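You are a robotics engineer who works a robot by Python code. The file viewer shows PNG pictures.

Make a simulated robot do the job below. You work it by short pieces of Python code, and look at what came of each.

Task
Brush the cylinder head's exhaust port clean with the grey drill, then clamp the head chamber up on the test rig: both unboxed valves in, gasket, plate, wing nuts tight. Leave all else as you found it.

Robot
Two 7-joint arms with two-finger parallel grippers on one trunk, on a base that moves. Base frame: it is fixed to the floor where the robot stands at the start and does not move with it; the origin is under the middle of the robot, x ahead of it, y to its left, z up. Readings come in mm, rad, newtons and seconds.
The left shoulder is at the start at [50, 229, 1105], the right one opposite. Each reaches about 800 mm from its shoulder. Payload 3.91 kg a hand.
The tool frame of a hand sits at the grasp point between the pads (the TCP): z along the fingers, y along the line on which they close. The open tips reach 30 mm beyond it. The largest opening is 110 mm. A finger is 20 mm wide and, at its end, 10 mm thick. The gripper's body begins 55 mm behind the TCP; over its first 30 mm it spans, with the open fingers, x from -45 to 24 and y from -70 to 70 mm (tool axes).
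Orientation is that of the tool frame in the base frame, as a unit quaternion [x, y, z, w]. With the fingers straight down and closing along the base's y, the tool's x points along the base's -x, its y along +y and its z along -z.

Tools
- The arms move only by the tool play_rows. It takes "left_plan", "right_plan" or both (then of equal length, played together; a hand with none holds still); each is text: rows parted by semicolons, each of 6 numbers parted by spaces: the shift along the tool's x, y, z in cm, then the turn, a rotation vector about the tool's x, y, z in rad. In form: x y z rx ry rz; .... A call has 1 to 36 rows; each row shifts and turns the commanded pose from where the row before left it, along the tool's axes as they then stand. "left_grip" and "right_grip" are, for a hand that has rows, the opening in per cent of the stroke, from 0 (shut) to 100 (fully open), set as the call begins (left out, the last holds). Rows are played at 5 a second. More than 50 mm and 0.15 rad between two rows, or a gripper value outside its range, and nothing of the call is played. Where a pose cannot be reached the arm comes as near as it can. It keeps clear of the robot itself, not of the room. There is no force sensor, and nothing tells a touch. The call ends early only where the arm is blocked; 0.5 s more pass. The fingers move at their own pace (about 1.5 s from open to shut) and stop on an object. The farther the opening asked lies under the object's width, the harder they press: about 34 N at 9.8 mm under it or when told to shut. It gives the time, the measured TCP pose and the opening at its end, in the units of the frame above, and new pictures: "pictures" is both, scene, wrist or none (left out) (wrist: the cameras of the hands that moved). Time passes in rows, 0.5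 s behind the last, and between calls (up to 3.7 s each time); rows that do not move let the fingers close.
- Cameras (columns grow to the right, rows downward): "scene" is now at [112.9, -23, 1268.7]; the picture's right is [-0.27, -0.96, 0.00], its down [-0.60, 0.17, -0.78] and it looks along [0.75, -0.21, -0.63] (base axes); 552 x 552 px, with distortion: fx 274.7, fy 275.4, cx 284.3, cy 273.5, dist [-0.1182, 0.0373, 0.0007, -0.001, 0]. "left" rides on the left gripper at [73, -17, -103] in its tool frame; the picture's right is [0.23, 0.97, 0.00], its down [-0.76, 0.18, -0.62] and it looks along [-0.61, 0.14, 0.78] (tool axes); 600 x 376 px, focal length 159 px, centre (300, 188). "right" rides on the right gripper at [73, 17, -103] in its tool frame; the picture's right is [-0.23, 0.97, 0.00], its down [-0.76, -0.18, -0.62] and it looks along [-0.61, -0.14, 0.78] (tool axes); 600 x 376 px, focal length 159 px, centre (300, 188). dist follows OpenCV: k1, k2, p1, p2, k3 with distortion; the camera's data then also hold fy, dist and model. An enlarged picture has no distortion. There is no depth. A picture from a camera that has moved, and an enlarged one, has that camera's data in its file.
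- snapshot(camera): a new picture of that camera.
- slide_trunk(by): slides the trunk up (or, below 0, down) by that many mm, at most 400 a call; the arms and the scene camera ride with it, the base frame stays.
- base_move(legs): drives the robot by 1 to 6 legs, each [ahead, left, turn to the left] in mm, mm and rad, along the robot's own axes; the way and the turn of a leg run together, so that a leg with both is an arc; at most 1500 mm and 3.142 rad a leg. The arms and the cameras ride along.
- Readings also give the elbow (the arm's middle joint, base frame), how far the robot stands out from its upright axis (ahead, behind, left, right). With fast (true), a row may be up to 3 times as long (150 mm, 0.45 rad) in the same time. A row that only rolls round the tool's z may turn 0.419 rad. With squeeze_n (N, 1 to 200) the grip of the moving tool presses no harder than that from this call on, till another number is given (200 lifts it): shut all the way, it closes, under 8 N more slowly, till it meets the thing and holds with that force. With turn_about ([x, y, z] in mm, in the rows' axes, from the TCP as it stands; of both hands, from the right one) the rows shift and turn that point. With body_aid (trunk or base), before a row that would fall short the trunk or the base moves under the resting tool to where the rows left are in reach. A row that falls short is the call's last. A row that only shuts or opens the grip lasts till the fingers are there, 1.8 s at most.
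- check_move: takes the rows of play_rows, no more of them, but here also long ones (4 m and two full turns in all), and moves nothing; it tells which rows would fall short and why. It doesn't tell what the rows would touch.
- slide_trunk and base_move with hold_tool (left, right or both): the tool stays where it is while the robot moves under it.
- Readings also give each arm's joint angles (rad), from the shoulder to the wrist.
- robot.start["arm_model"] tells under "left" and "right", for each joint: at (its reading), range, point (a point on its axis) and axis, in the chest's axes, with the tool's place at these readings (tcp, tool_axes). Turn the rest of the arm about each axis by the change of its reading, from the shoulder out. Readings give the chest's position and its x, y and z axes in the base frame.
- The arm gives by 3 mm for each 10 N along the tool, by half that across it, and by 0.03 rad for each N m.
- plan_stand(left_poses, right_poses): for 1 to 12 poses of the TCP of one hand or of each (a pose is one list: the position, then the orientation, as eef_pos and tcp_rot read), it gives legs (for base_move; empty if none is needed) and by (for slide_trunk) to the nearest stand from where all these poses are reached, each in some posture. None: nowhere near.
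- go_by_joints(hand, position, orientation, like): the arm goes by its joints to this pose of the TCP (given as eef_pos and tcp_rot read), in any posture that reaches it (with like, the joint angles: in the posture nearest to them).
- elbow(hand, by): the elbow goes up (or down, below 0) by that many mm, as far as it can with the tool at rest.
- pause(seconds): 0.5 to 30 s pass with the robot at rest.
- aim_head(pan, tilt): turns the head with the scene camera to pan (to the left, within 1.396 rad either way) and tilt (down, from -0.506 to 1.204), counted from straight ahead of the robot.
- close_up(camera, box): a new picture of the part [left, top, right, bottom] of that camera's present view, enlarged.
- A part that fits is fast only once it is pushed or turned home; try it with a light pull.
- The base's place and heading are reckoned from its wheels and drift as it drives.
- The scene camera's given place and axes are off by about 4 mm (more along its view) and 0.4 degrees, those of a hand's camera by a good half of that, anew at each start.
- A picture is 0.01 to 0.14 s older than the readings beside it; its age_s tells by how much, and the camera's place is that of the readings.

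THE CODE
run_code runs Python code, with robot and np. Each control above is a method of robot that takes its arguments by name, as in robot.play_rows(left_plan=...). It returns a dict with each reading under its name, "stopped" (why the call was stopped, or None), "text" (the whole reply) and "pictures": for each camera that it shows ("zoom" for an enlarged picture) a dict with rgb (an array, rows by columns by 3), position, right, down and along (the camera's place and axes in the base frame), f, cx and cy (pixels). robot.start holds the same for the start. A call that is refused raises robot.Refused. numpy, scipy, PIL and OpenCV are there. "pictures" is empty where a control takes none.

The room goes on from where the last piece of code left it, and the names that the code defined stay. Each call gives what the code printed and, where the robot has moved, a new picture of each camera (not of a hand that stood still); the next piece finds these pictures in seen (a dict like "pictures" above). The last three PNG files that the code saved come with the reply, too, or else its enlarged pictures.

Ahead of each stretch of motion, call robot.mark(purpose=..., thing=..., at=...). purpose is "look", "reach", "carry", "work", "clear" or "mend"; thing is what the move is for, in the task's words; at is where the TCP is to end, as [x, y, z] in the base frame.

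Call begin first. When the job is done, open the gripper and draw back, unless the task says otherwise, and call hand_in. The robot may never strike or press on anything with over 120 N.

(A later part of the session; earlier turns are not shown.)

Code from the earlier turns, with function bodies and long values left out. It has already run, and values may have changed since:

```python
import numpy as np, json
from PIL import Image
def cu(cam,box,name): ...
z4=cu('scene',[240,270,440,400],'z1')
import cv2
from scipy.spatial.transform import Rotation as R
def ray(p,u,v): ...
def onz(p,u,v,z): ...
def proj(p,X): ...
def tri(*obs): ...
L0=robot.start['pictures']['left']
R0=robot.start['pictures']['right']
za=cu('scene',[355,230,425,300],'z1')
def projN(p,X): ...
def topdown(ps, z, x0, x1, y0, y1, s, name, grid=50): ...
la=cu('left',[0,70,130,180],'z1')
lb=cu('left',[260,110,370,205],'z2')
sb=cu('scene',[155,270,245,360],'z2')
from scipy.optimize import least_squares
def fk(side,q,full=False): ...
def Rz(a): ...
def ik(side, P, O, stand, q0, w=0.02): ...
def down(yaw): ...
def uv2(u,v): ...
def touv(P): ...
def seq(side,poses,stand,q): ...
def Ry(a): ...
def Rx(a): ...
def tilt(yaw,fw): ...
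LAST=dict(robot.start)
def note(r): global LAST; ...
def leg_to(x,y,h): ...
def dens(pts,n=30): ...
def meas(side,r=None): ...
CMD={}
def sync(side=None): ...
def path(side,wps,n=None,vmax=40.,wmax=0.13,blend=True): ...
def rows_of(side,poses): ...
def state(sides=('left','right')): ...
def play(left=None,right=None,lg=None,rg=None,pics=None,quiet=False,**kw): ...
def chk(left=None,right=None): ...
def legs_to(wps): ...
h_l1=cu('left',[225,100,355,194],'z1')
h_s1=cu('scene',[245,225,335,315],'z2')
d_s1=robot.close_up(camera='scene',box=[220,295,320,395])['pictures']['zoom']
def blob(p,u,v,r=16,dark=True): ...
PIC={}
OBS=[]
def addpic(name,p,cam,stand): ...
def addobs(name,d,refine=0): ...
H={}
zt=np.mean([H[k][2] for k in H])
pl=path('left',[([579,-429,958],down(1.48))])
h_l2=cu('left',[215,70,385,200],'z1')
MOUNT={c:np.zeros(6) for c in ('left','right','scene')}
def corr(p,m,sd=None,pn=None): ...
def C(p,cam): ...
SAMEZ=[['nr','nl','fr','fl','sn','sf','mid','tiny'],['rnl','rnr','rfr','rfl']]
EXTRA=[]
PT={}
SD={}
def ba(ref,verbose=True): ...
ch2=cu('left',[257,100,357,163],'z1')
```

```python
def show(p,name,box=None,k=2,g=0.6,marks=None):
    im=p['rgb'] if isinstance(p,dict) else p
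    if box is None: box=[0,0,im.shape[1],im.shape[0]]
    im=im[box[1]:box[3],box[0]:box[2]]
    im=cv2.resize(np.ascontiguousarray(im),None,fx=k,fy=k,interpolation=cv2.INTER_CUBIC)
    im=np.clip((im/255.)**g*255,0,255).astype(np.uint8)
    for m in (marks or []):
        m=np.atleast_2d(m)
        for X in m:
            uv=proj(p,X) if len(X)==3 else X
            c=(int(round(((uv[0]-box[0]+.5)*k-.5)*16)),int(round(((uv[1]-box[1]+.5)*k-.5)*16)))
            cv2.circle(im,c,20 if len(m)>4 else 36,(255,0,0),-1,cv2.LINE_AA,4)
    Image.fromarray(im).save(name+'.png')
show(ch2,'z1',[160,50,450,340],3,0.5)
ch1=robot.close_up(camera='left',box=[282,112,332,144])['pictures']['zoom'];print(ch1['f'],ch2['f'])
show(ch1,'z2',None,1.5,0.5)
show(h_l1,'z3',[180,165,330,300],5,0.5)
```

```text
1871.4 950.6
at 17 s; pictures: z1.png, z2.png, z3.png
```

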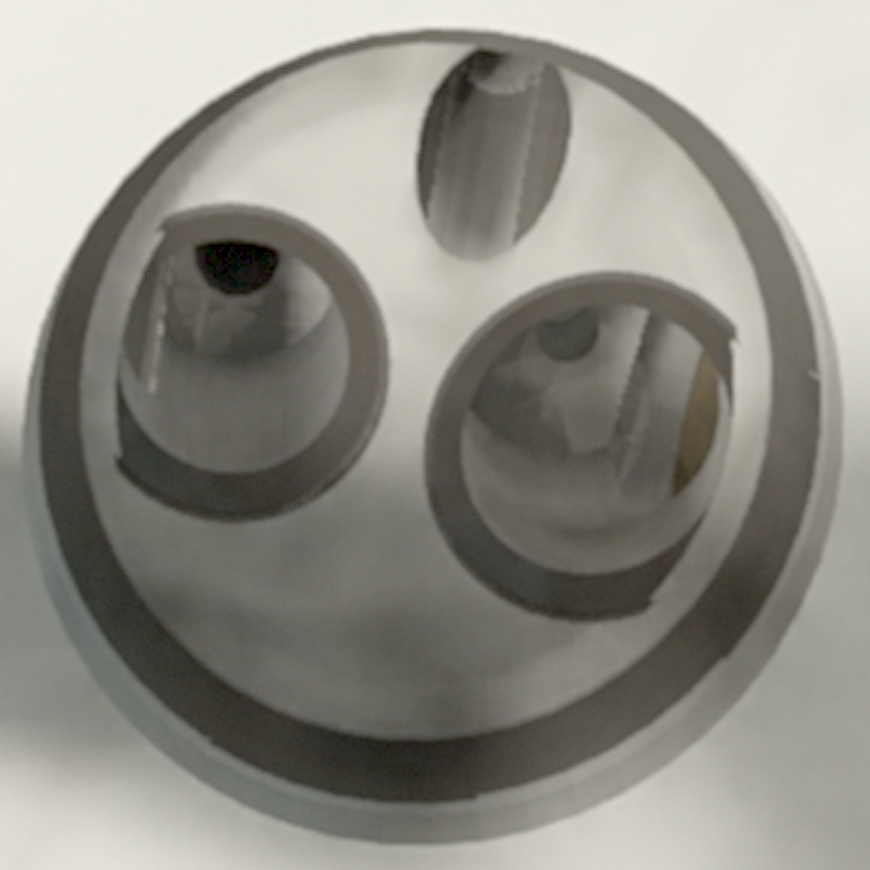

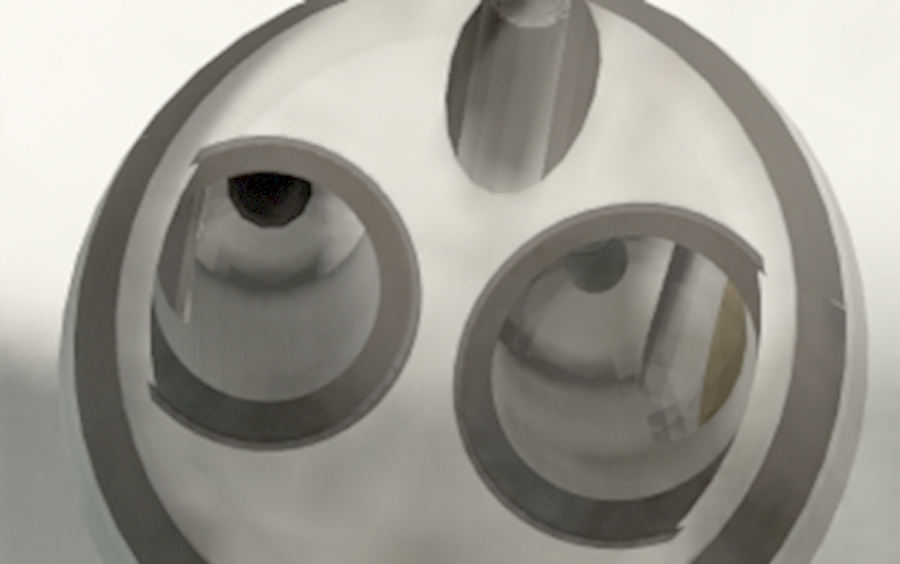

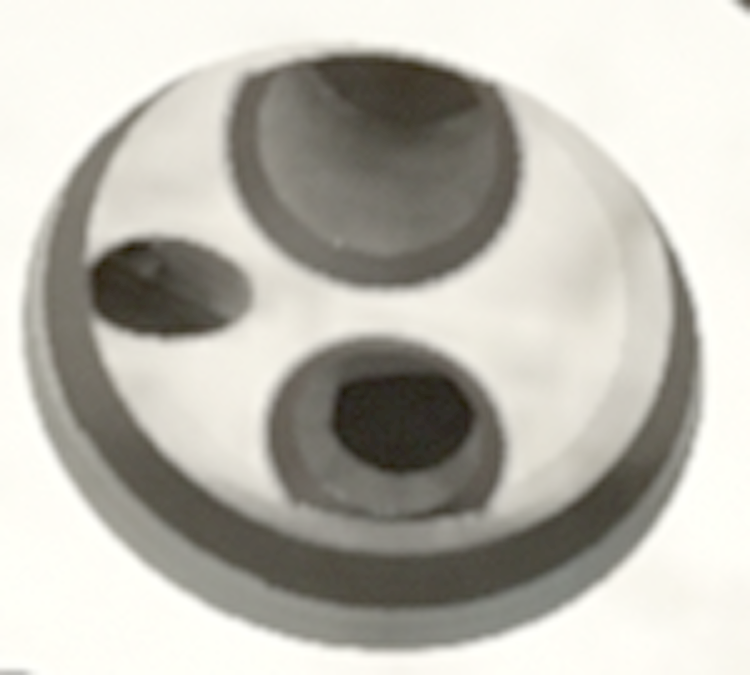

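```python
def headframe(P):
    c=(P['nr']+P['nl']+P['fr']+P['fl'])/4
    ex=(P['fr']+P['fl']-P['nr']-P['nl']);ey=(P['nl']+P['fl']-P['nr']-P['fr'])
    ex/=np.linalg.norm(ex);ey/=np.linalg.norm(ey);U,_,Vt=np.linalg.svd(np.c_[ex,ey,np.cross(ex,ey)]);return c,U@Vt
Hc,HR=headframe(PT);print(Hc,np.arctan2(HR[1,0],HR[0,0]))
toH=lambda X:HR.T@(X-Hc)
HM={k:toH(PT[k]) for k in SAMEZ[0]};print(HM)
q1=C(ch1,'left');q2=PIC['h_l1']['q'];q3=PIC['h_s1']['q']
X,e=tri((q1,270/1.5,292/1.5),(q2,180+388/5,165+438/5));print('far seat',toH(X),e)
X,e=tri((q1,617/1.5,375/1.5),(q2,180+374/5,165+157/5));print('near seat',toH(X),e)
for d in (15,20,25,30,35,40,45):
    print(d,toH(onz(q1,270/1.5,187/1.5,Hc[2]-d)),toH(onz(q1,596/1.5,262/1.5,Hc[2]-d)))
X,e=tri((q2,255,46),(q3,345,392));print('intake',toH(X),e)
q4=PIC['h_l2']['q']
X,e=tri((q2,257,344),(q4,173,148));print('exh flange top',toH(X),e)
def headview(q,name,z=0,s=5,ext=(75,90)):
    xs=np.arange(ext[0],-ext[0],-1/s);ys=np.arange(ext[1],-ext[1]+25,-1/s);X,Y=np.meshgrid(xs,ys,indexing='ij')
    P=Hc+np.stack([X,Y,np.full_like(X,z)],-1)@HR.T;u,v=projN(q,P)
    out=cv2.remap(np.ascontiguousarray(q['rgb']),u.astype(np.float32),v.astype(np.float32),cv2.INTER_CUBIC);ov=out.copy()
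    for x in range(-70,71,10): r=int((ext[0]-x)*s);cv2.line(ov,(0,r),(2000,r),(0,160,255),1);cv2.putText(out,str(x),(2,r-2),0,.4,(255,0,0),1)
    for y in range(-60,81,10): c=int((ext[1]-y)*s);cv2.line(ov,(c,0),(c,2000),(0,160,255),1);cv2.putText(out,str(y),(c+2,12),0,.4,(255,0,0),1)
    Image.fromarray(cv2.addWeighted(out,.7,ov,.3,0)).save(name+'.png')
headview(q4,'z1')
f1=cu('left',[195,125,275,200],'z2');f2=cu('left',[340,155,420,230],'z3')
```

```text
[ 575.5   -440.609  876.775] -0.09403057671827578
{'nr': array([-34.069, -31.058,  -0.001]), 'nl': array([-34.068,  31.065,   0.001]), 'fr': array([ 34.075, -31.053,   0.001]), 'fl': array([34.061, 31.046, -0.001]), 'sn': array([-27.961,  70.107,  -0.02 ]), 'sf': array([28.104, 70.117, -0.004]), 'mid': array([ 0.061, 36.071, -0.016]), 'tiny': array([ 12.038, -33.028,   0.007])}
far seat [ 13.125   0.051 -12.027] [0.3, 0.3]
near seat [-12.139   0.003 -11.868] [0.1, 0.1]
15 [ 14.305  -6.234 -14.996] [ -9.055  -6.388 -15.   ]
20 [ 14.052  -4.83  -19.996] [ -9.889  -4.987 -20.001]
25 [ 13.798  -3.425 -24.996] [-10.723  -3.587 -25.001]
30 [ 13.544  -2.021 -29.997] [-11.557  -2.186 -30.002]
35 [ 13.291  -0.616 -34.997] [-12.391  -0.785 -35.002]
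40 [ 13.037   0.788 -39.998] [-13.224   0.615 -40.003]
45 [ 12.784   2.193 -44.998] [-14.058   2.016 -45.003]
intake [-62.801  -0.04  -31.305] [0.0, 0.0]
exh flange top [60.495 -0.265 -8.401] [1.4, 1.4]
at 17 s; pictures: z1.png, z2.png, z3.png
```

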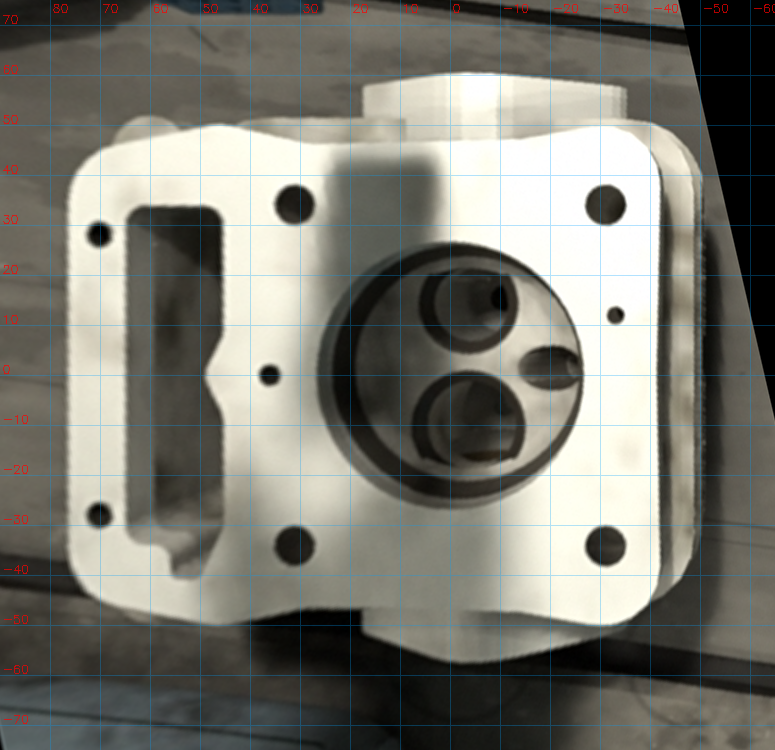

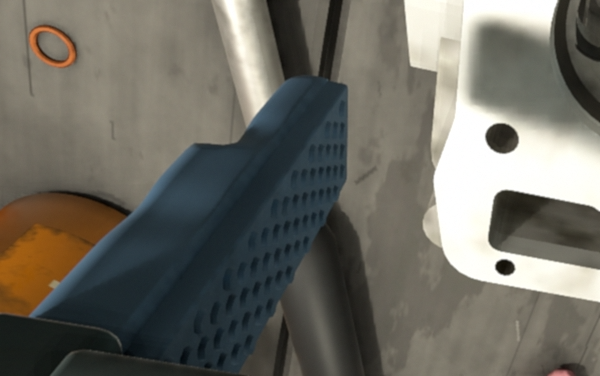

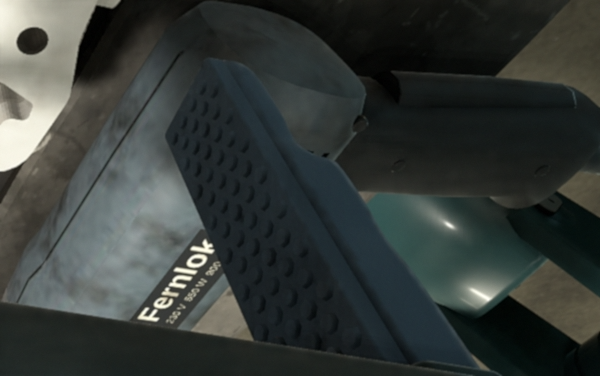

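```python
def intool(p,side,r=None):
    P,O=meas(side,r);q=dict(p);q.update(position=O.T@(p['position']-P),right=O.T@p['right'],down=O.T@p['down'],along=O.T@p['along']);return q
t1,t2=intool(f1,'left'),intool(f2,'left');print(t1['position'],t1['right'],t1['down'],t1['along'])
FING={'left':[(t1,(10,-55,30),(347,84)),(t1,(-10,-55,30),(346,184)),(t2,(10,55,30),(209,59)),(t2,(-10,55,30),(165,137))]}
for t,X,uv in FING['left']:
    print(uv,proj(t,X),proj(C(t,'left'),X),onz(t,*uv,30),onz(C(t,'left'),*uv,30))
g1=robot.close_up(camera='right',box=[205,150,285,200])['pictures']['zoom'];g2=robot.close_up(camera='right',box=[335,125,415,175])['pictures']['zoom']
f1=robot.close_up(camera='left',box=[215,132,265,164])['pictures']['zoom'];f2=robot.close_up(camera='left',box=[340,158,390,190])['pictures']['zoom']
show(f1,'z1',None,1,0.6);show(f2,'z2',None,1,0.5);show(np.concatenate([g1['rgb'],g2['rgb']],0),'z3',None,1,0.7)
```

```text
[  73.408  -16.921 -103.769] [0.226 0.974 0.   ] [-0.763  0.178 -0.622] [-0.605  0.141  0.783]
(347, 84) [327.979  75.236] [350.418  85.449] [  9.144 -51.785  30.   ] [ 10.135 -55.589  30.   ]
(346, 184) [327.919 175.936] [348.8   183.819] [-10.974 -51.676  30.   ] [-10.16 -55.52  30.  ]
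(209, 59) [189.132  50.829] [200.687  56.941] [ 9.202 59.538 30.   ] [ 9.937 56.791 30.   ]
(165, 137) [146.02  132.892] [157.576 137.555] [-10.088  59.27   30.   ] [-9.516 56.458 30.   ]
at 17 s; pictures: z1.png, z2.png, z3.png
```

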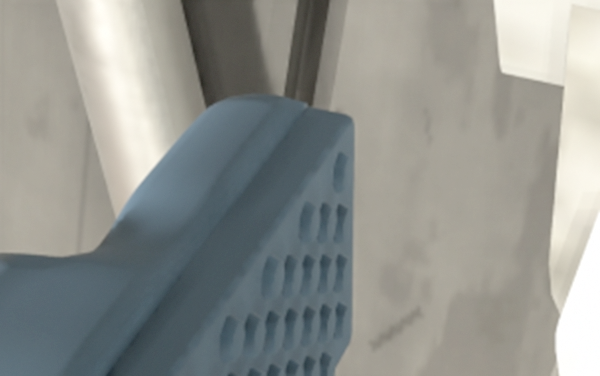

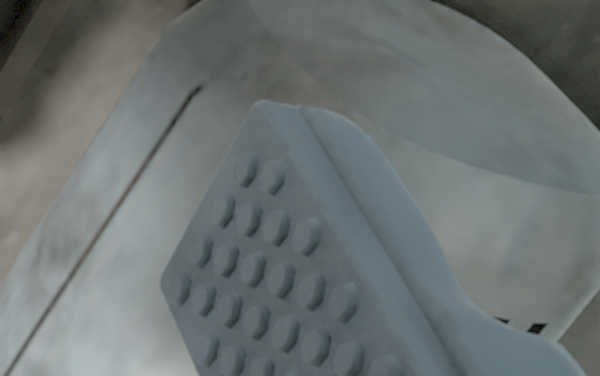

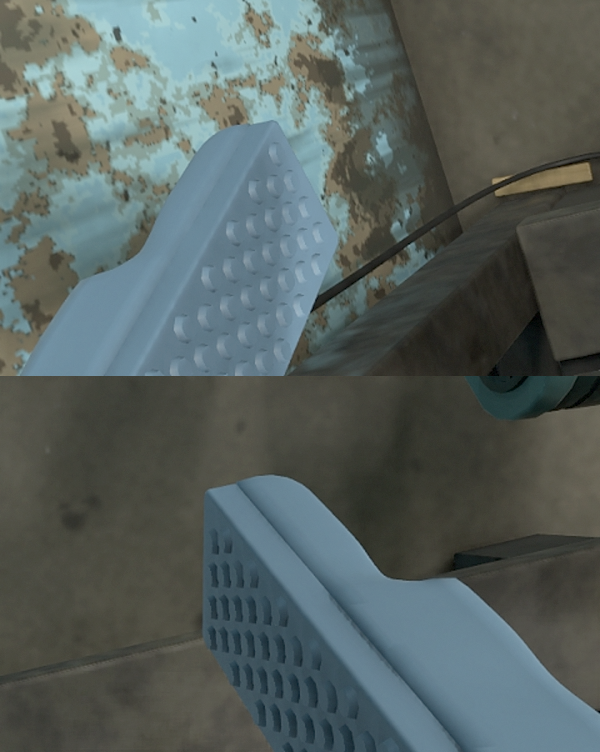

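```python
def orth(M):
    U,_,Vt=np.linalg.svd(M);return U@Vt
def camR(p): return orth(np.array([p['right'],p['down'],p['along']]).T)
al=np.array([-73.,17,103]);
NOM={'left':(np.array([73,-17,-103.]),orth(np.array([[.2268,.9739,0],[-.7618,.1774,-.623],[-.6068,.1413,.7822]]).T)),
     'right':(np.array([73,17,-103.]),orth(np.array([[-.2268,.9739,0],[-.7618,-.1774,-.623],[-.6068,-.1413,.7822]]).T))}
def toolfromcam(p,side):
    O=camR(p)@NOM[side][1].T;return np.array(p['position'])-O@NOM[side][0],O
def nomcam(p,side):
    q=dict(p);M=NOM[side][1];q.update(position=NOM[side][0],right=M[:,0],down=M[:,1],along=M[:,2]);return q
for p,s,r_ in [(L0,'left',robot.start),(R0,'right',robot.start),(h_l2,'left',LAST),(g1,'right',LAST)]:
    P,O=toolfromcam(p,s);Pm,Om=meas(s,r_);print(s,P,O.T@(P-Pm),R.from_matrix(O.T@Om).as_rotvec().round(4))
print(CMD['left'][0],R.from_matrix(toolfromcam(h_l2,'left')[1]@CMD['left'][1].T).as_rotvec())
FING={'left':[(nomcam(f1,'left'),(9.8,-55.3,29.7),(353,118)),(nomcam(f1,'left'),(-9.8,-55.3,29.7),(352,335)),(nomcam(f2,'left'),(9.8,55.3,29.7),(259,100)),(nomcam(f2,'left'),(-9.8,55.3,29.7),(160,283))],
 'right':[(nomcam(g1,'right'),(9.8,-55.3,29.7),(276,120)),(nomcam(g1,'right'),(-9.8,-55.3,29.7),(338,238)),(nomcam(g2,'right'),(9.8,55.3,29.7),(206,489-376)),(nomcam(g2,'right'),(-9.8,55.3,29.7),(202,640-376))]}
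import inspect
def fingres(m):
    out=[]
    for s in FING:
        for t,X,uv in FING[s]:
            o,d=ray(corr(t,m[s]),*uv);w=np.array(X)-o;out.append((w-d*(w@d))/0.4)
    return np.concatenate(out)
def ba(ref,verbose=True,only=None):
    cnt={}
    for n,k,u,v in OBS: cnt.setdefault(k,set()).add(n)
    keys=[k for k in cnt if len(cnt[k])>1];obs=[o for o in OBS if o[1] in keys]
    names=sorted({o[0] for o in obs});stands=sorted({PIC[n]['stand'] for n in names}-{ref})
    pid={n:(PIC[n]['cam'],)+tuple(np.round(PIC[n]['p']['position'],1)) for n in names};pids=sorted(set(pid.values()))
    X0=[PT[k] if k in PT else tri(*[(PIC[n]['p'],u,v) for n,kk,u,v in obs if kk==k])[0] for k in keys]
    cams=['left','right','scene']
    x0=np.r_[np.concatenate([MOUNT[c] for c in cams]),np.zeros(6*len(stands)),np.zeros(6*len(pids)),np.ravel(X0)]
    ki={k:i for i,k in enumerate(keys)}
    grp={n:([ki[o[1]] for o in obs if o[0]==n],np.array([o[2:] for o in obs if o[0]==n])) for n in names}
    def unpack(x):
        m={c:x[6*i:6*i+6] for i,c in enumerate(cams)};o=18
        sd={s:x[o+6*i:o+6*i+6] for i,s in enumerate(stands)};o+=6*len(stands)
        pn={s:x[o+6*i:o+6*i+6] for i,s in enumerate(pids)};o+=6*len(pids)
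        return m,sd,pn,x[o:].reshape(-1,3)
    def f(x,rep=False):
        m,sd,pn,X=unpack(x);res=[fingres(m)]
        if rep: print('fing',(res[0]*.4).round(1))
        for n in names:
            q=corr(PIC[n]['p'],m[PIC[n]['cam']],sd.get(PIC[n]['stand']),pn[pid[n]])
            u,v=projN(q,X[grp[n][0]]);e=np.c_[u,v]-grp[n][1];res.append(e.ravel()/PIC[n].get('sig',0.7))
            if rep and (only is None or n in only): print(n,'rms',np.sqrt((e**2).mean()).round(2),[(keys[i],ee.round(1).tolist()) for i,ee in zip(grp[n][0],e) if abs(ee).max()>2.5],'pn',pn[pid[n]][:3].round(2),(pn[pid[n]][3:]*1e3).round(1))
        for c in cams: res.append(m[c]/(np.array([2.5,2.5,4,.005,.005,.005])*(1 if c=='scene' else 0.6)))
        for s in stands: res.append(sd[s]/np.array([15,15,1,.002,.002,.02]))
        for s in pids: res.append(pn[s]/np.array([.4,.4,.4,.0015,.0015,.0015]))
        for g in SAMEZ:
            z=np.array([X[ki[k],2] for k in g if k in ki])
            if len(z)>1: res.append((z-z.mean())/0.1)
        D={k:X[i] for k,i in ki.items()}
        for e in EXTRA: res.append(np.atleast_1d(e(D)))
        return np.concatenate(res)
    s=least_squares(f,x0,loss='soft_l1',f_scale=2.,x_scale='jac',max_nfev=25)
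    m,sd,pn,X=unpack(s.x)
    MOUNT.update({c:m[c].copy() for c in cams});SD.clear();SD.update(sd);PT.update({k:X[i].copy() for k,i in ki.items()})
    for n in names: PIC[n]['q']=corr(PIC[n]['p'],m[PIC[n]['cam']],sd.get(PIC[n]['stand']),pn[pid[n]])
    if verbose:
        f(s.x,True)
        for c in cams: print(c,m[c][:3].round(2),(m[c][3:]*1e3).round(1))
        for k in sd: print('stand',k,sd[k][:3].round(1),(sd[k][3:]*1e3).round(1))
ba(1)
Hc,HR=headframe(PT);print(Hc,np.arctan2(HR[1,0],HR[0,0]),{k:toH(PT[k]).round(2) for k in SAMEZ[0]})
print(PT['rnl'])
q3=PIC['h_s1']['q']
def onplaneH(q,u,v,ax,val):
    o,d=ray(q,u,v);o=toH(o);d=HR.T@d;return o+d*(val-o[ax])/d[ax]
print('deck lower edge',onplaneH(q3,300,313,0,-47),'boss top',onplaneH(q3,338,352,0,-63),'boss side',onplaneH(q3,287,371,0,-63),'bottom',onplaneH(q3,143,485,0,-52))
```

```text
left [481.229   4.08  996.434] [ 0.068  2.18  -0.234] [0.    0.003 0.001]
right [ 220.678 -545.957 1003.794] [-1.979  1.242 -0.096] [-0.001 -0.     0.001]
left [ 580.262 -429.986  958.427] [ 0.59  -0.014 -0.624] [-0.001 -0.002 -0.   ]
right [ 113.423 -852.588 1015.023] [ 1.058  1.515 -0.139] [ 0.002 -0.    -0.001]
[ 579. -429.  958.] [-0.004  0.005 -0.003]
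fing [ 0.4  0.   0.2 -0.4 -0.  -0.3  0.1 -0.1  0.1 -0.2 -0.2 -0.   0.3 -0.   0.1 -0.3  0.1 -0.1  0.  -0.2  0.1  0.   0.   0. ]
h_l1 rms 0.14 [] pn [0.01 0.26 0.19] [ 0.9 -0.5  0.2]
h_l2 rms 0.1 [] pn [ 0.01 -0.08 -0.19] [-0.5 -0.1  0.2]
h_s1 rms 0.06 [] pn [-0.01 -0.17 -0.01] [-0.9  0.1 -1. ]
la rms 0.11 [] pn [ 0.   -0.15  0.02] [-0.2  0.3 -0.4]
lb rms 0.78 [] pn [ 0.   -0.15  0.02] [-0.2  0.3 -0.4]
sb rms 0.52 [] pn [-0.    0.15 -0.01] [ 0.7 -0.3  1.1]
za rms 0.12 [] pn [-0.    0.15 -0.01] [ 0.7 -0.3  1.1]
left [-3.32 -0.66 -1.88] [ 1.  -1.   1.5]
right [-0.92 -0.63  1.95] [ 0.1 -0.4 -0.8]
scene [0.98 0.72 0.35] [ 2.3 -0.3 -0.5]
stand 0 [-0.5 -0.6  0.1] [ 0.2 -0.3 -0.3]
[ 575.736 -440.587  877.126] -0.0935210592915695 {'nr': array([-33.96, -30.96,  -0.  ]), 'nl': array([-33.97,  30.97,   0.  ]), 'fr': array([ 33.97, -30.96,   0.  ]), 'fl': array([33.96, 30.95, -0.  ]), 'sn': array([-27.88,  69.9 ,  -0.02]), 'sf': array([28.02, 69.9 , -0.  ]), 'mid': array([ 0.06, 35.96, -0.02]), 'tiny': array([ 12.01, -32.93,   0.01])}
[550.129 137.958 816.691]
deck lower edge [-47.     12.341  -7.602] boss top [-63.      3.257 -10.795] boss side [-63.     19.674 -16.559] bottom [-52.     67.02  -78.347]
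at 17 s; pictures: none, as the robot has not moved
```

```python
def truth(side):
    p=robot.snapshot(camera=side)['pictures'][side]
    return toolfromcam(p,side)
OFF={'left':(np.zeros(3),np.eye(3)),'right':(np.zeros(3),np.eye(3))}
def learn(side,pr=True):
    P,O=truth(side);Pc,Oc=CMD[side];OFF[side]=(Pc-P,Oc@O.T)
    if pr: print(side,'true',P.round(2),'cmd-true',(Pc-P).round(2),R.from_matrix(Oc@O.T).as_rotvec().round(4))
    return P,O
def W(side,P,O): return (np.array(P,float)+OFF[side][0],OFF[side][1]@O)
learn('left')
yawH=np.arctan2(HR[1,0],HR[0,0])
Pg=Hc+HR@[0,11,20.3];Og=down(yawH+np.pi/2);print(Pg)
r=play(left=path('left',[W('left',Pg,Og)],n=5))
P,O=learn('left');print(P-Pg,R.from_matrix(O@Og.T).as_rotvec())
h_l3=cu('left',[190,70,430,260],'z1')
h_s2=cu('scene',[245,225,335,315],'z2')
```

```text
left true [ 580.26 -429.99  958.43] cmd-true [-1.26  0.99 -0.43] [ 0.004 -0.005  0.003]
[ 576.766 -429.64   897.429]
left pos [ 577.7 -430.1  908. ] dP [ 2.2 -1.4 11. ] dR [-0.007  0.017 -0.001] w 109.2 q [ 1.52  0.08 -1.52  1.1  -1.62  1.59 -0.36]
left true [ 577.61 -429.24  907.66] cmd-true [ -2.1    0.59 -10.65] [ 0.004 -0.014  0.003]
[ 0.842  0.398 10.226] [ 0.001  0.009 -0.   ]
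at 18 s; pictures: scene, left, z1.png, z2.png
```

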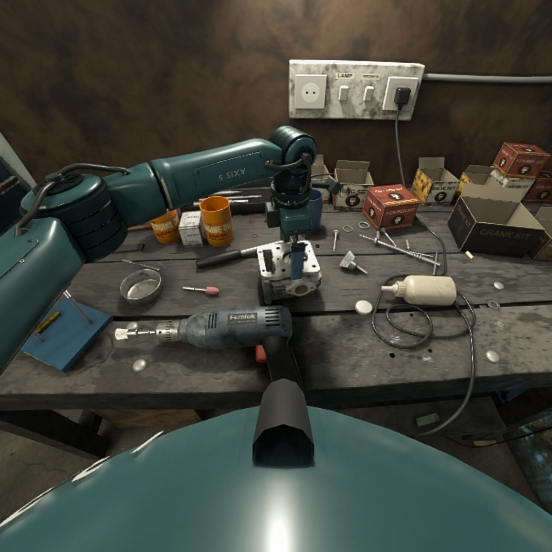

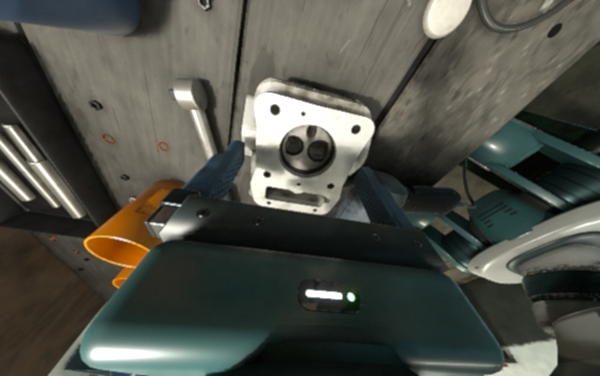

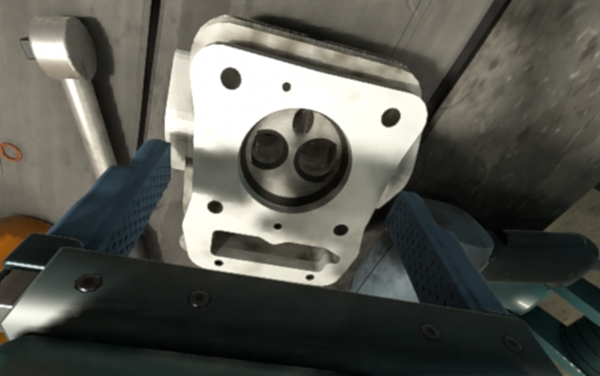

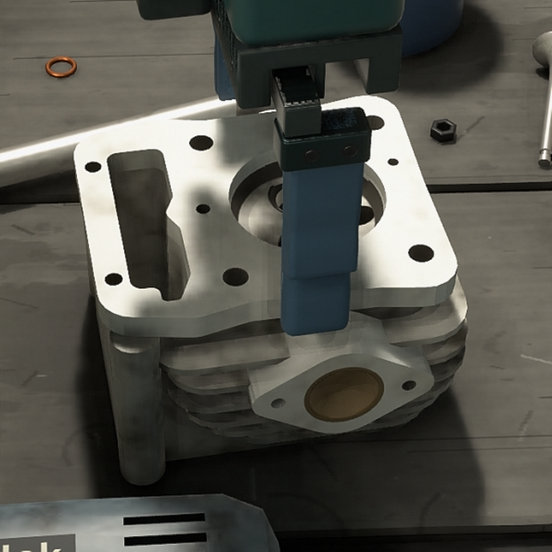

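```python
addpic('h_l3',h_l3,'left',1);addpic('h_s2',h_s2,'scene',1)
addobs('h_l3',dict(fr=(231,78),nr=(391,117),fl=(215,207),nl=(341,230),sf=(219,263),sn=(310,277),mid=(277,226),tiny=(287,87)),14)
addobs('h_s2',dict(nr=(421,253),nl=(235,277),fl=(201,143),sn=(113,279),sf=(92,167),mid=(203,209),tiny=(393,162)),18)
ba(1)
Hc,HR=headframe(PT);print(Hc,np.arctan2(HR[1,0],HR[0,0]))
P,O=truth('left')
for sy in (-55,55):
    for sx in (-10,10): print(toH(P+O@[sx,sy,30]))
q=PIC['h_s2']['q']
print([onplaneH(q,315,334,0,x) for x in (-58,-62,-65)])
z=cu('scene',[280,262,315,297],'z1');show(z,'z1',None,1.5,0.8)
z=cu('left',[225,110,285,170],'z2')
z=cu('left',[335,135,395,195],'z3')
```

```text
fing [ 0.3  0.   0.2 -0.4 -0.  -0.3  0.1 -0.1  0.1 -0.2 -0.3 -0.   0.3 -0.   0.1 -0.3  0.1 -0.1  0.  -0.2  0.1  0.   0.   0. ]
h_l1 rms 0.13 [] pn [0.02 0.43 0.12] [ 1.5 -0.4  0.3]
h_l2 rms 0.18 [] pn [-0.08  0.3  -0.25] [0.3 0.1 0.1]
h_l3 rms 0.18 [] pn [ 0.08 -0.6   0.13] [-0.6 -0.2  0.2]
h_s1 rms 0.07 [] pn [-0.   -0.1  -0.02] [-0.5  0.1 -0.5]
h_s2 rms 0.18 [] pn [-0.01 -0.09  0.  ] [-0.5  0.1 -0.5]
la rms 0.14 [] pn [ 0.   -0.17  0.02] [-0.4  0.3 -0.5]
lb rms 0.78 [] pn [ 0.   -0.17  0.02] [-0.4  0.3 -0.5]
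sb rms 0.52 [] pn [-0.    0.17 -0.  ] [ 0.9 -0.4  1.3]
za rms 0.12 [] pn [-0.    0.17 -0.  ] [ 0.9 -0.4  1.3]
left [-3.34 -0.74 -2.02] [ 0.5 -0.7  1.6]
right [-0.92 -0.63  1.95] [ 0.1 -0.4 -0.8]
scene [0.98 0.64 0.62] [ 2.3 -0.2 -0.3]
stand 0 [-0.5 -0.5  0.1] [ 0.2 -0.2 -0.4]
[ 575.587 -440.144  877.314] -0.09376284676737073
[55.724 21.039 -0.141]
[55.722  1.039 -0.138]
[-54.272  21.047   0.819]
[-54.274   1.047   0.822]
[array([-58.   ,   9.507,  -5.98 ]), array([-62.   ,  10.512,  -1.591]), array([-65.   ,  11.265,   1.7  ])]
at 18 s; pictures: z1.png, z2.png, z3.png
```

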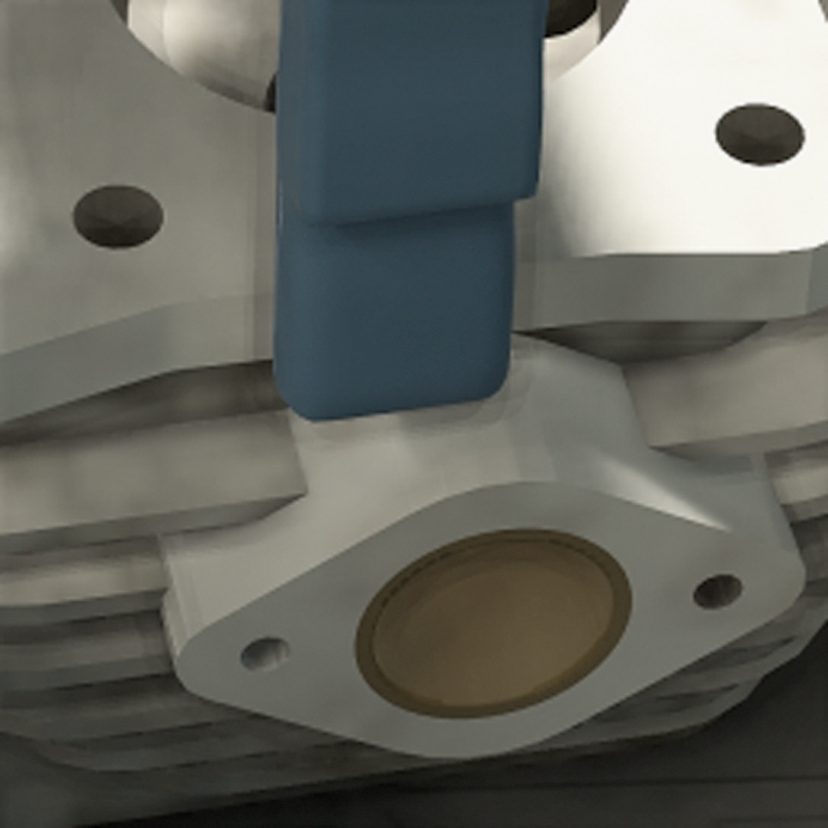

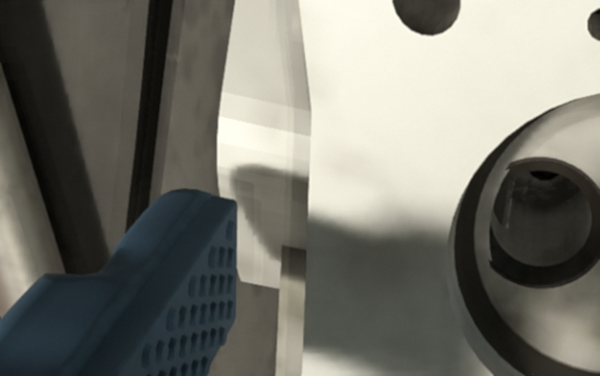

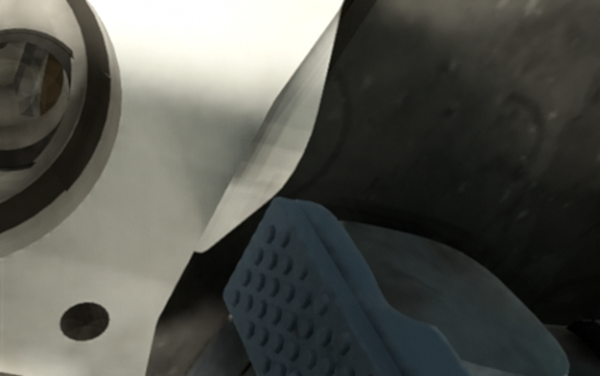

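```python
OFF['left']=(np.array([-1.3,0.8,-0.4]),R.from_rotvec([.004,-.005,.003]).as_matrix())
yawH=np.arctan2(HR[1,0],HR[0,0]);Og2=down(yawH+np.pi)
Pu=Hc+HR@[0,10,42];Pa=Hc+HR@[0,0,38]
pl=path('left',[W('left',Pu,Og)],n=2)
sv=CMD['left'];CMD['left']=pl[-1];pl+=path('left',[W('left',Hc+HR@[0,5,43],down(yawH+0.75*np.pi)),W('left',Pa,Og2)],wmax=0.14);CMD['left']=sv
chk(left=pl)
robot.mark(purpose='mend',thing='cylinder head',at=list(Hc+HR@[0,0,13]))
r=play(left=pl,lg=96,pics='both')
P,O=learn('left');print(toH(P),R.from_matrix(O@Og2.T).as_rotvec())
h_l4=cu('left',[190,60,430,250],'z1')
```

```text
every row is in reach
left pos [ 574.6 -439.5  915.2] dP [ 0.3 -0.2  0.3] dR [-0.004  0.003  0.001] w 105.5 q [ 1.53  0.05 -1.5   1.09 -1.64  1.61  1.22]
left true [ 575.05 -439.39  915.09] cmd-true [-0.76  0.04 -0.18] [ 0.004 -0.002  0.001]
[-0.612  0.702 37.776] [-0.    -0.003  0.002]
at 22 s; pictures: scene, left, z1.png
```

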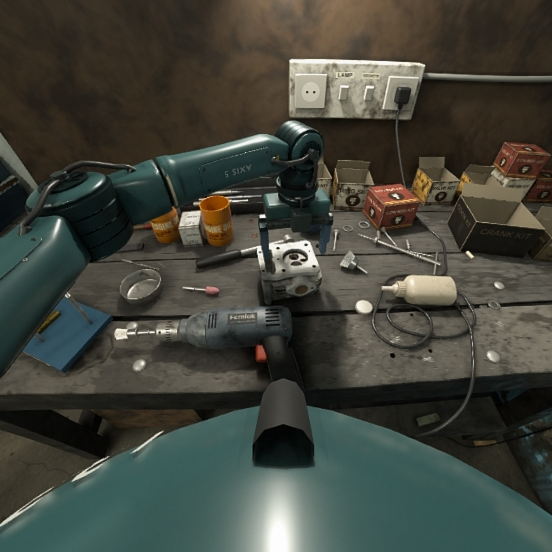

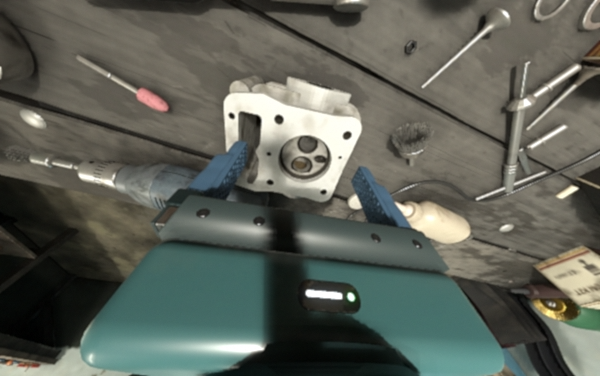

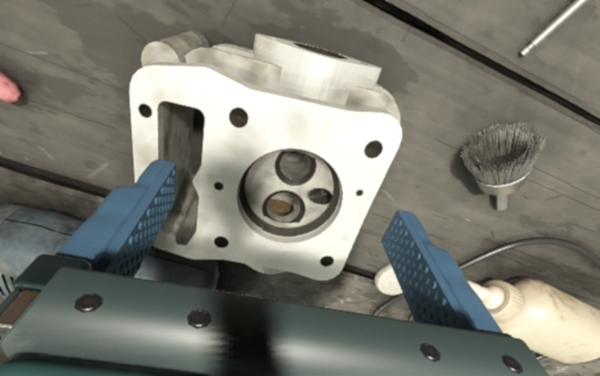

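```python
addpic('h_l4',h_l4,'left',1)
addobs('h_l4',dict(fr=(373,149),nr=(327,261),fl=(238,117),nl=(221,242),sf=(145,110),mid=(219,186),tiny=(360,193)),13)
ba(1)
Hc,HR=headframe(PT);print(Hc,np.arctan2(HR[1,0],HR[0,0]),np.linalg.norm(PT['nl']-PT['fr']))
P,O=truth('left')
for sy in (-52.7,52.7):
    for sx in (-10,10): print(toH(P+O@[sx,sy,30]))
v_l1=cu('left',[410,0,600,119],'z1')
v_s1=cu('scene',[320,215,430,285],'z2')
e_l1=cu('left',[275,62,355,112],'z3')
```

```text
fing [ 0.2  0.1  0.1 -0.5  0.1 -0.3 -0.1 -0.3  0.1 -0.3 -0.4  0.   0.3 -0.   0.1 -0.3  0.1 -0.1  0.  -0.2  0.1  0.   0.   0. ]
h_l1 rms 0.09 [] pn [0.04 0.19 0.1 ] [ 0.7 -0.4  0.2]
h_l2 rms 0.19 [] pn [-0.38  0.36 -0.22] [0.4 0.8 0.6]
h_l3 rms 0.2 [] pn [-0.25 -0.52  0.22] [-0.4  0.5  0.7]
h_l4 rms 0.24 [] pn [ 0.72  0.18 -0.06] [ 0.2 -1.2 -0.9]
h_s1 rms 0.09 [] pn [ 0.01 -0.13 -0.03] [-0.7  0.1 -0.6]
h_s2 rms 0.18 [] pn [ 0.   -0.12 -0.  ] [-0.7  0.1 -0.6]
la rms 0.12 [] pn [ 0.02 -0.24 -0.01] [-0.5  0.3 -0.4]
lb rms 0.79 [] pn [ 0.02 -0.24 -0.01] [-0.5  0.3 -0.4]
sb rms 0.53 [] pn [-0.02  0.23  0.01] [ 1.2 -0.4  1.5]
za rms 0.14 [] pn [-0.02  0.23  0.01] [ 1.2 -0.4  1.5]
left [-3.18 -0.78 -2.43] [ 0.5 -1.2  1.9]
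right [-0.92 -0.63  1.95] [ 0.1 -0.4 -0.8]
scene [1.   0.41 0.94] [ 2.3  0.4 -0.3]
stand 0 [-0.2 -1.7 -0. ] [ 0.2 -0.1 -0.3]
[ 575.106 -440.476  878.048] -0.09372768085640282 91.6432913142265
[-10.202  53.752   7.003]
[ 9.797 53.801  7.063]
[ -9.945 -51.648   7.022]
[ 10.055 -51.599   7.082]
at 22 s; pictures: z1.png, z2.png, z3.png
```

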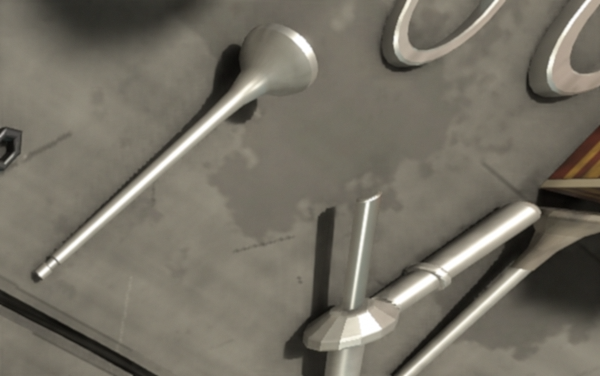

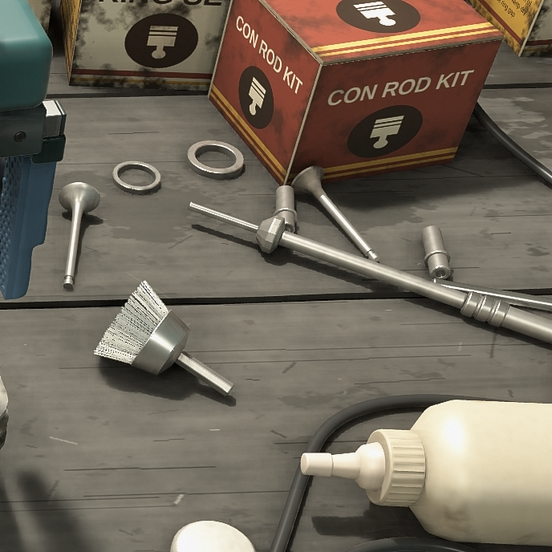

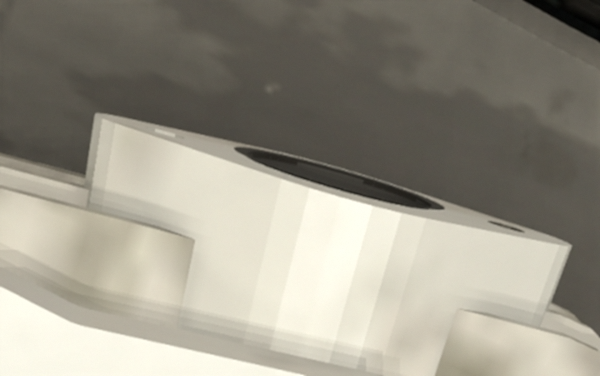

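```python
EXTRA.append(lambda D:(np.linalg.norm(D['nl']-D['fr'])+np.linalg.norm(D['nr']-D['fl'])-2*92.02)/0.3)
ba(1,False);Hc,HR=headframe(PT);print(Hc)
Pg=Hc+HR@[0,-0.7,13]
robot.mark(purpose='reach',thing='cylinder head',at=list(Pg))
r=play(left=path('left',[W('left',Pg,Og2)],n=4),pics='both')
P,O=truth('left');print(toH(P),R.from_matrix(O@Og2.T).as_rotvec())
z=cu('left',[190,70,430,260],'z1')
z=cu('scene',[245,225,335,315],'z2')
```

```text
[ 575.127 -440.513  877.664]
left pos [ 575.6 -440.3  890.3] dP [ 1.3  0.9 -0.2] dR [-0.004 -0.004  0.001] w 105.5 q [ 1.49  0.04 -1.52  1.08 -1.66  1.57  1.22]
[-1.144  0.37  12.599] [ 0.    -0.002  0.001]
at 23 s; pictures: scene, left, z1.png, z2.png
```

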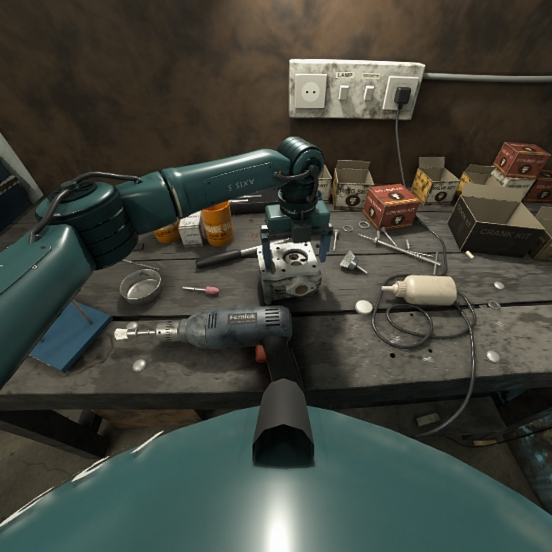

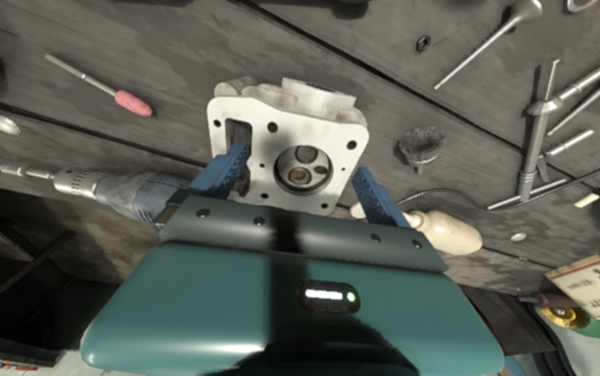

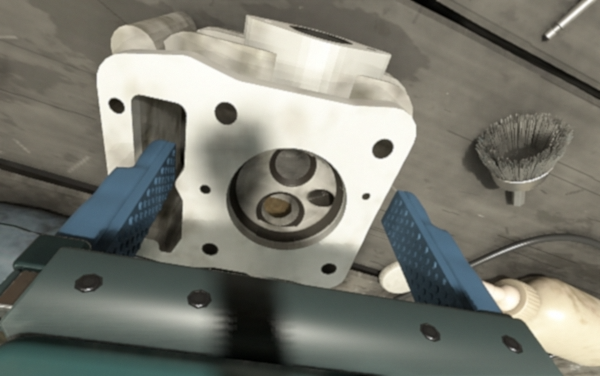

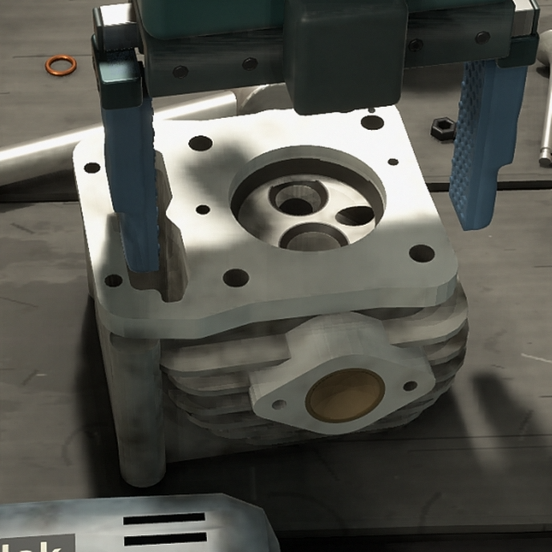

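```python
addpic('h_l5',robot.close_up(camera='left',box=[190,70,430,260])['pictures']['zoom'],'left',1)
addobs('h_l5',dict(fr=(383,148),nr=(329,269),fl=(226,113),nl=(210,249),sf=(117,105),mid=(205,189),tiny=(366,196)),13)
v_l2=robot.close_up(camera='left',box=[410,0,600,119])['pictures']['zoom']
def grip(side,g,**kw):
    a={side:[CMD[side]],side[0]+'g':g};return play(**a,**kw)
r=grip('left',0,pics='wrist')
HMOD=dict(nr=(-34,-31,0),nl=(-34,31,0),fr=(34,-31,0),fl=(34,31,0),sn=(-28,70,0),sf=(28,70,0),mid=(0,36,0),tiny=(12,-33,0))
def fitpose(views,model,P0,O0,w=None):
    """views: [(cam, {key:uv})]"""
    def f(x):
        O=R.from_rotvec(x[3:]).as_matrix()@O0;P=P0+x[:3]
        r=[(proj(q,P+O@np.array(model[k],float))-uv) for q,d in views for k,uv in d.items()]
        return np.r_[np.ravel(r),(x*w if w is not None else [])]
    s=least_squares(f,np.zeros(6));return P0+s.x[:3],R.from_rotvec(s.x[3:]).as_matrix()@O0,float(np.sqrt((s.fun**2).mean()))
HT=[O.T@(Hc-P),O.T@HR]
def headinhand(keys=('fr','nr','fl','nl','sf','mid','tiny'),save=None):
    z=robot.close_up(camera='left',box=[190,70,430,260])['pictures']['zoom'];q=C(nomcam(z,'left'),'left')
    d={k:np.array(blob(z,*proj(q,HT[0]+HT[1]@np.array(HMOD[k],float)),13)[:2]) for k in keys}
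    P,O,e=fitpose([(q,d)],HMOD,*HT);HT[:]=[P,O]
    print('head in tool',P.round(2),R.from_matrix(O@np.diag([1,-1,-1.])).as_rotvec().round(4),'rms',round(e,2))
    if save: show(q,save,None,1.5,1,[P+np.array([HMOD[k] for k in keys],float)@O.T])
    return z
z=cu('left',[190,70,430,260],'z2')
try: headinhand(save='z1')
except Exception as e: print(e)
```

```text
left pos [ 575.7 -439.9  890.4] dP [ 1.4  1.3 -0.1] dR [-0.004 -0.004  0.001] w 91.9 q [ 1.49  0.05 -1.52  1.08 -1.66  1.57  1.22]
head in tool [-0.5  -0.1  13.73] [ 0.001 -0.002 -0.003] rms 0.07
at 24 s; pictures: scene, left, z2.png, z1.png
```

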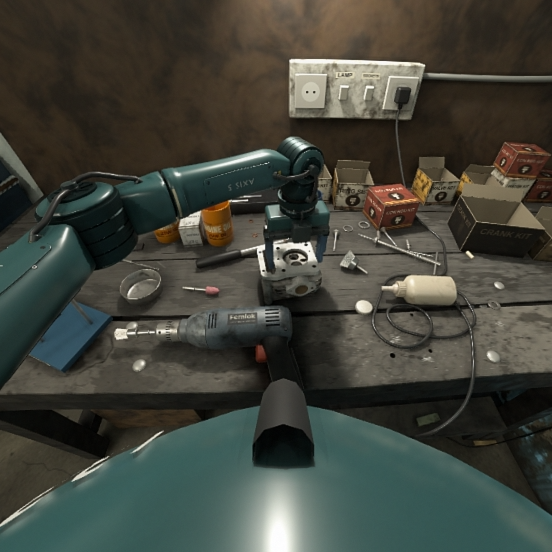

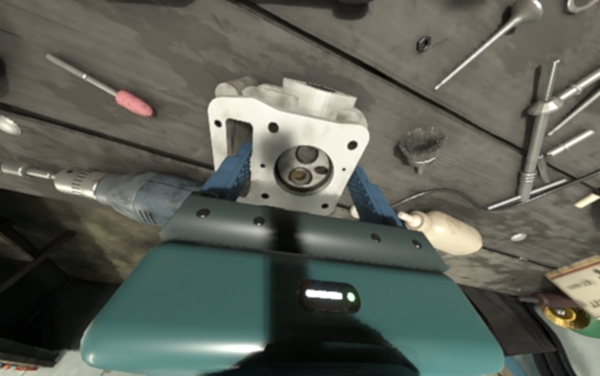

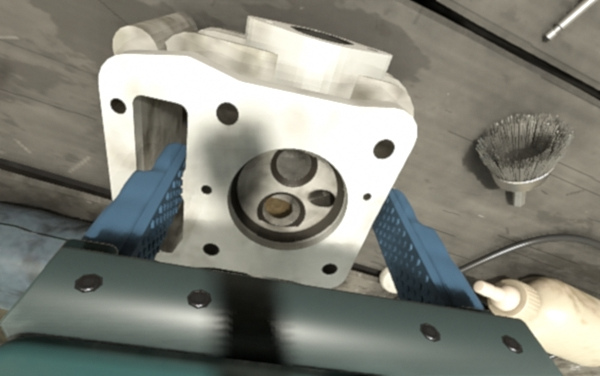

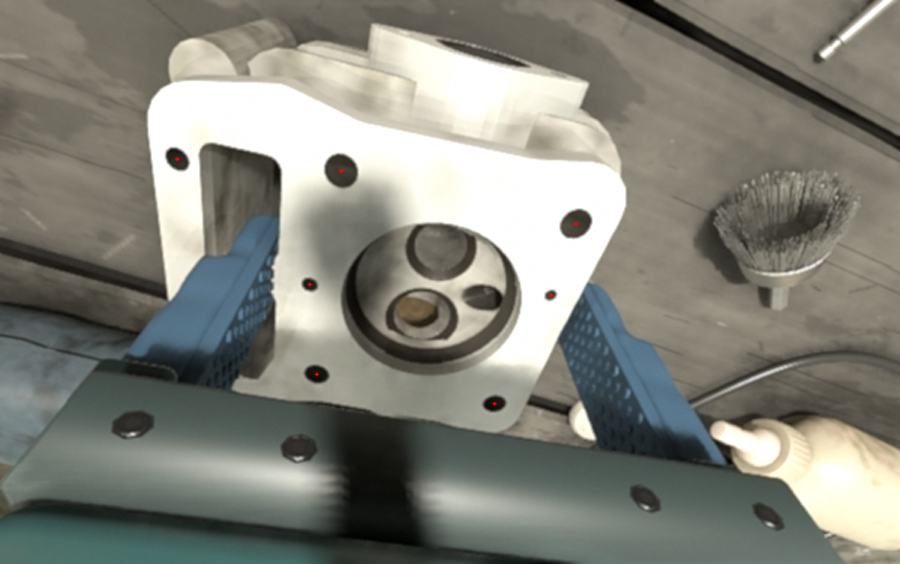

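```python
show(d_s1,'z1',None,1.6,0.7)
d_s2=robot.close_up(camera='scene',box=[105,290,195,365])['pictures']['zoom'];show(d_s2,'z2',None,1.6,0.9)
show(z4,'z3',[250,130,552,432],3,0.7)
```

```text
at 24 s; pictures: z1.png, z2.png, z3.png
```

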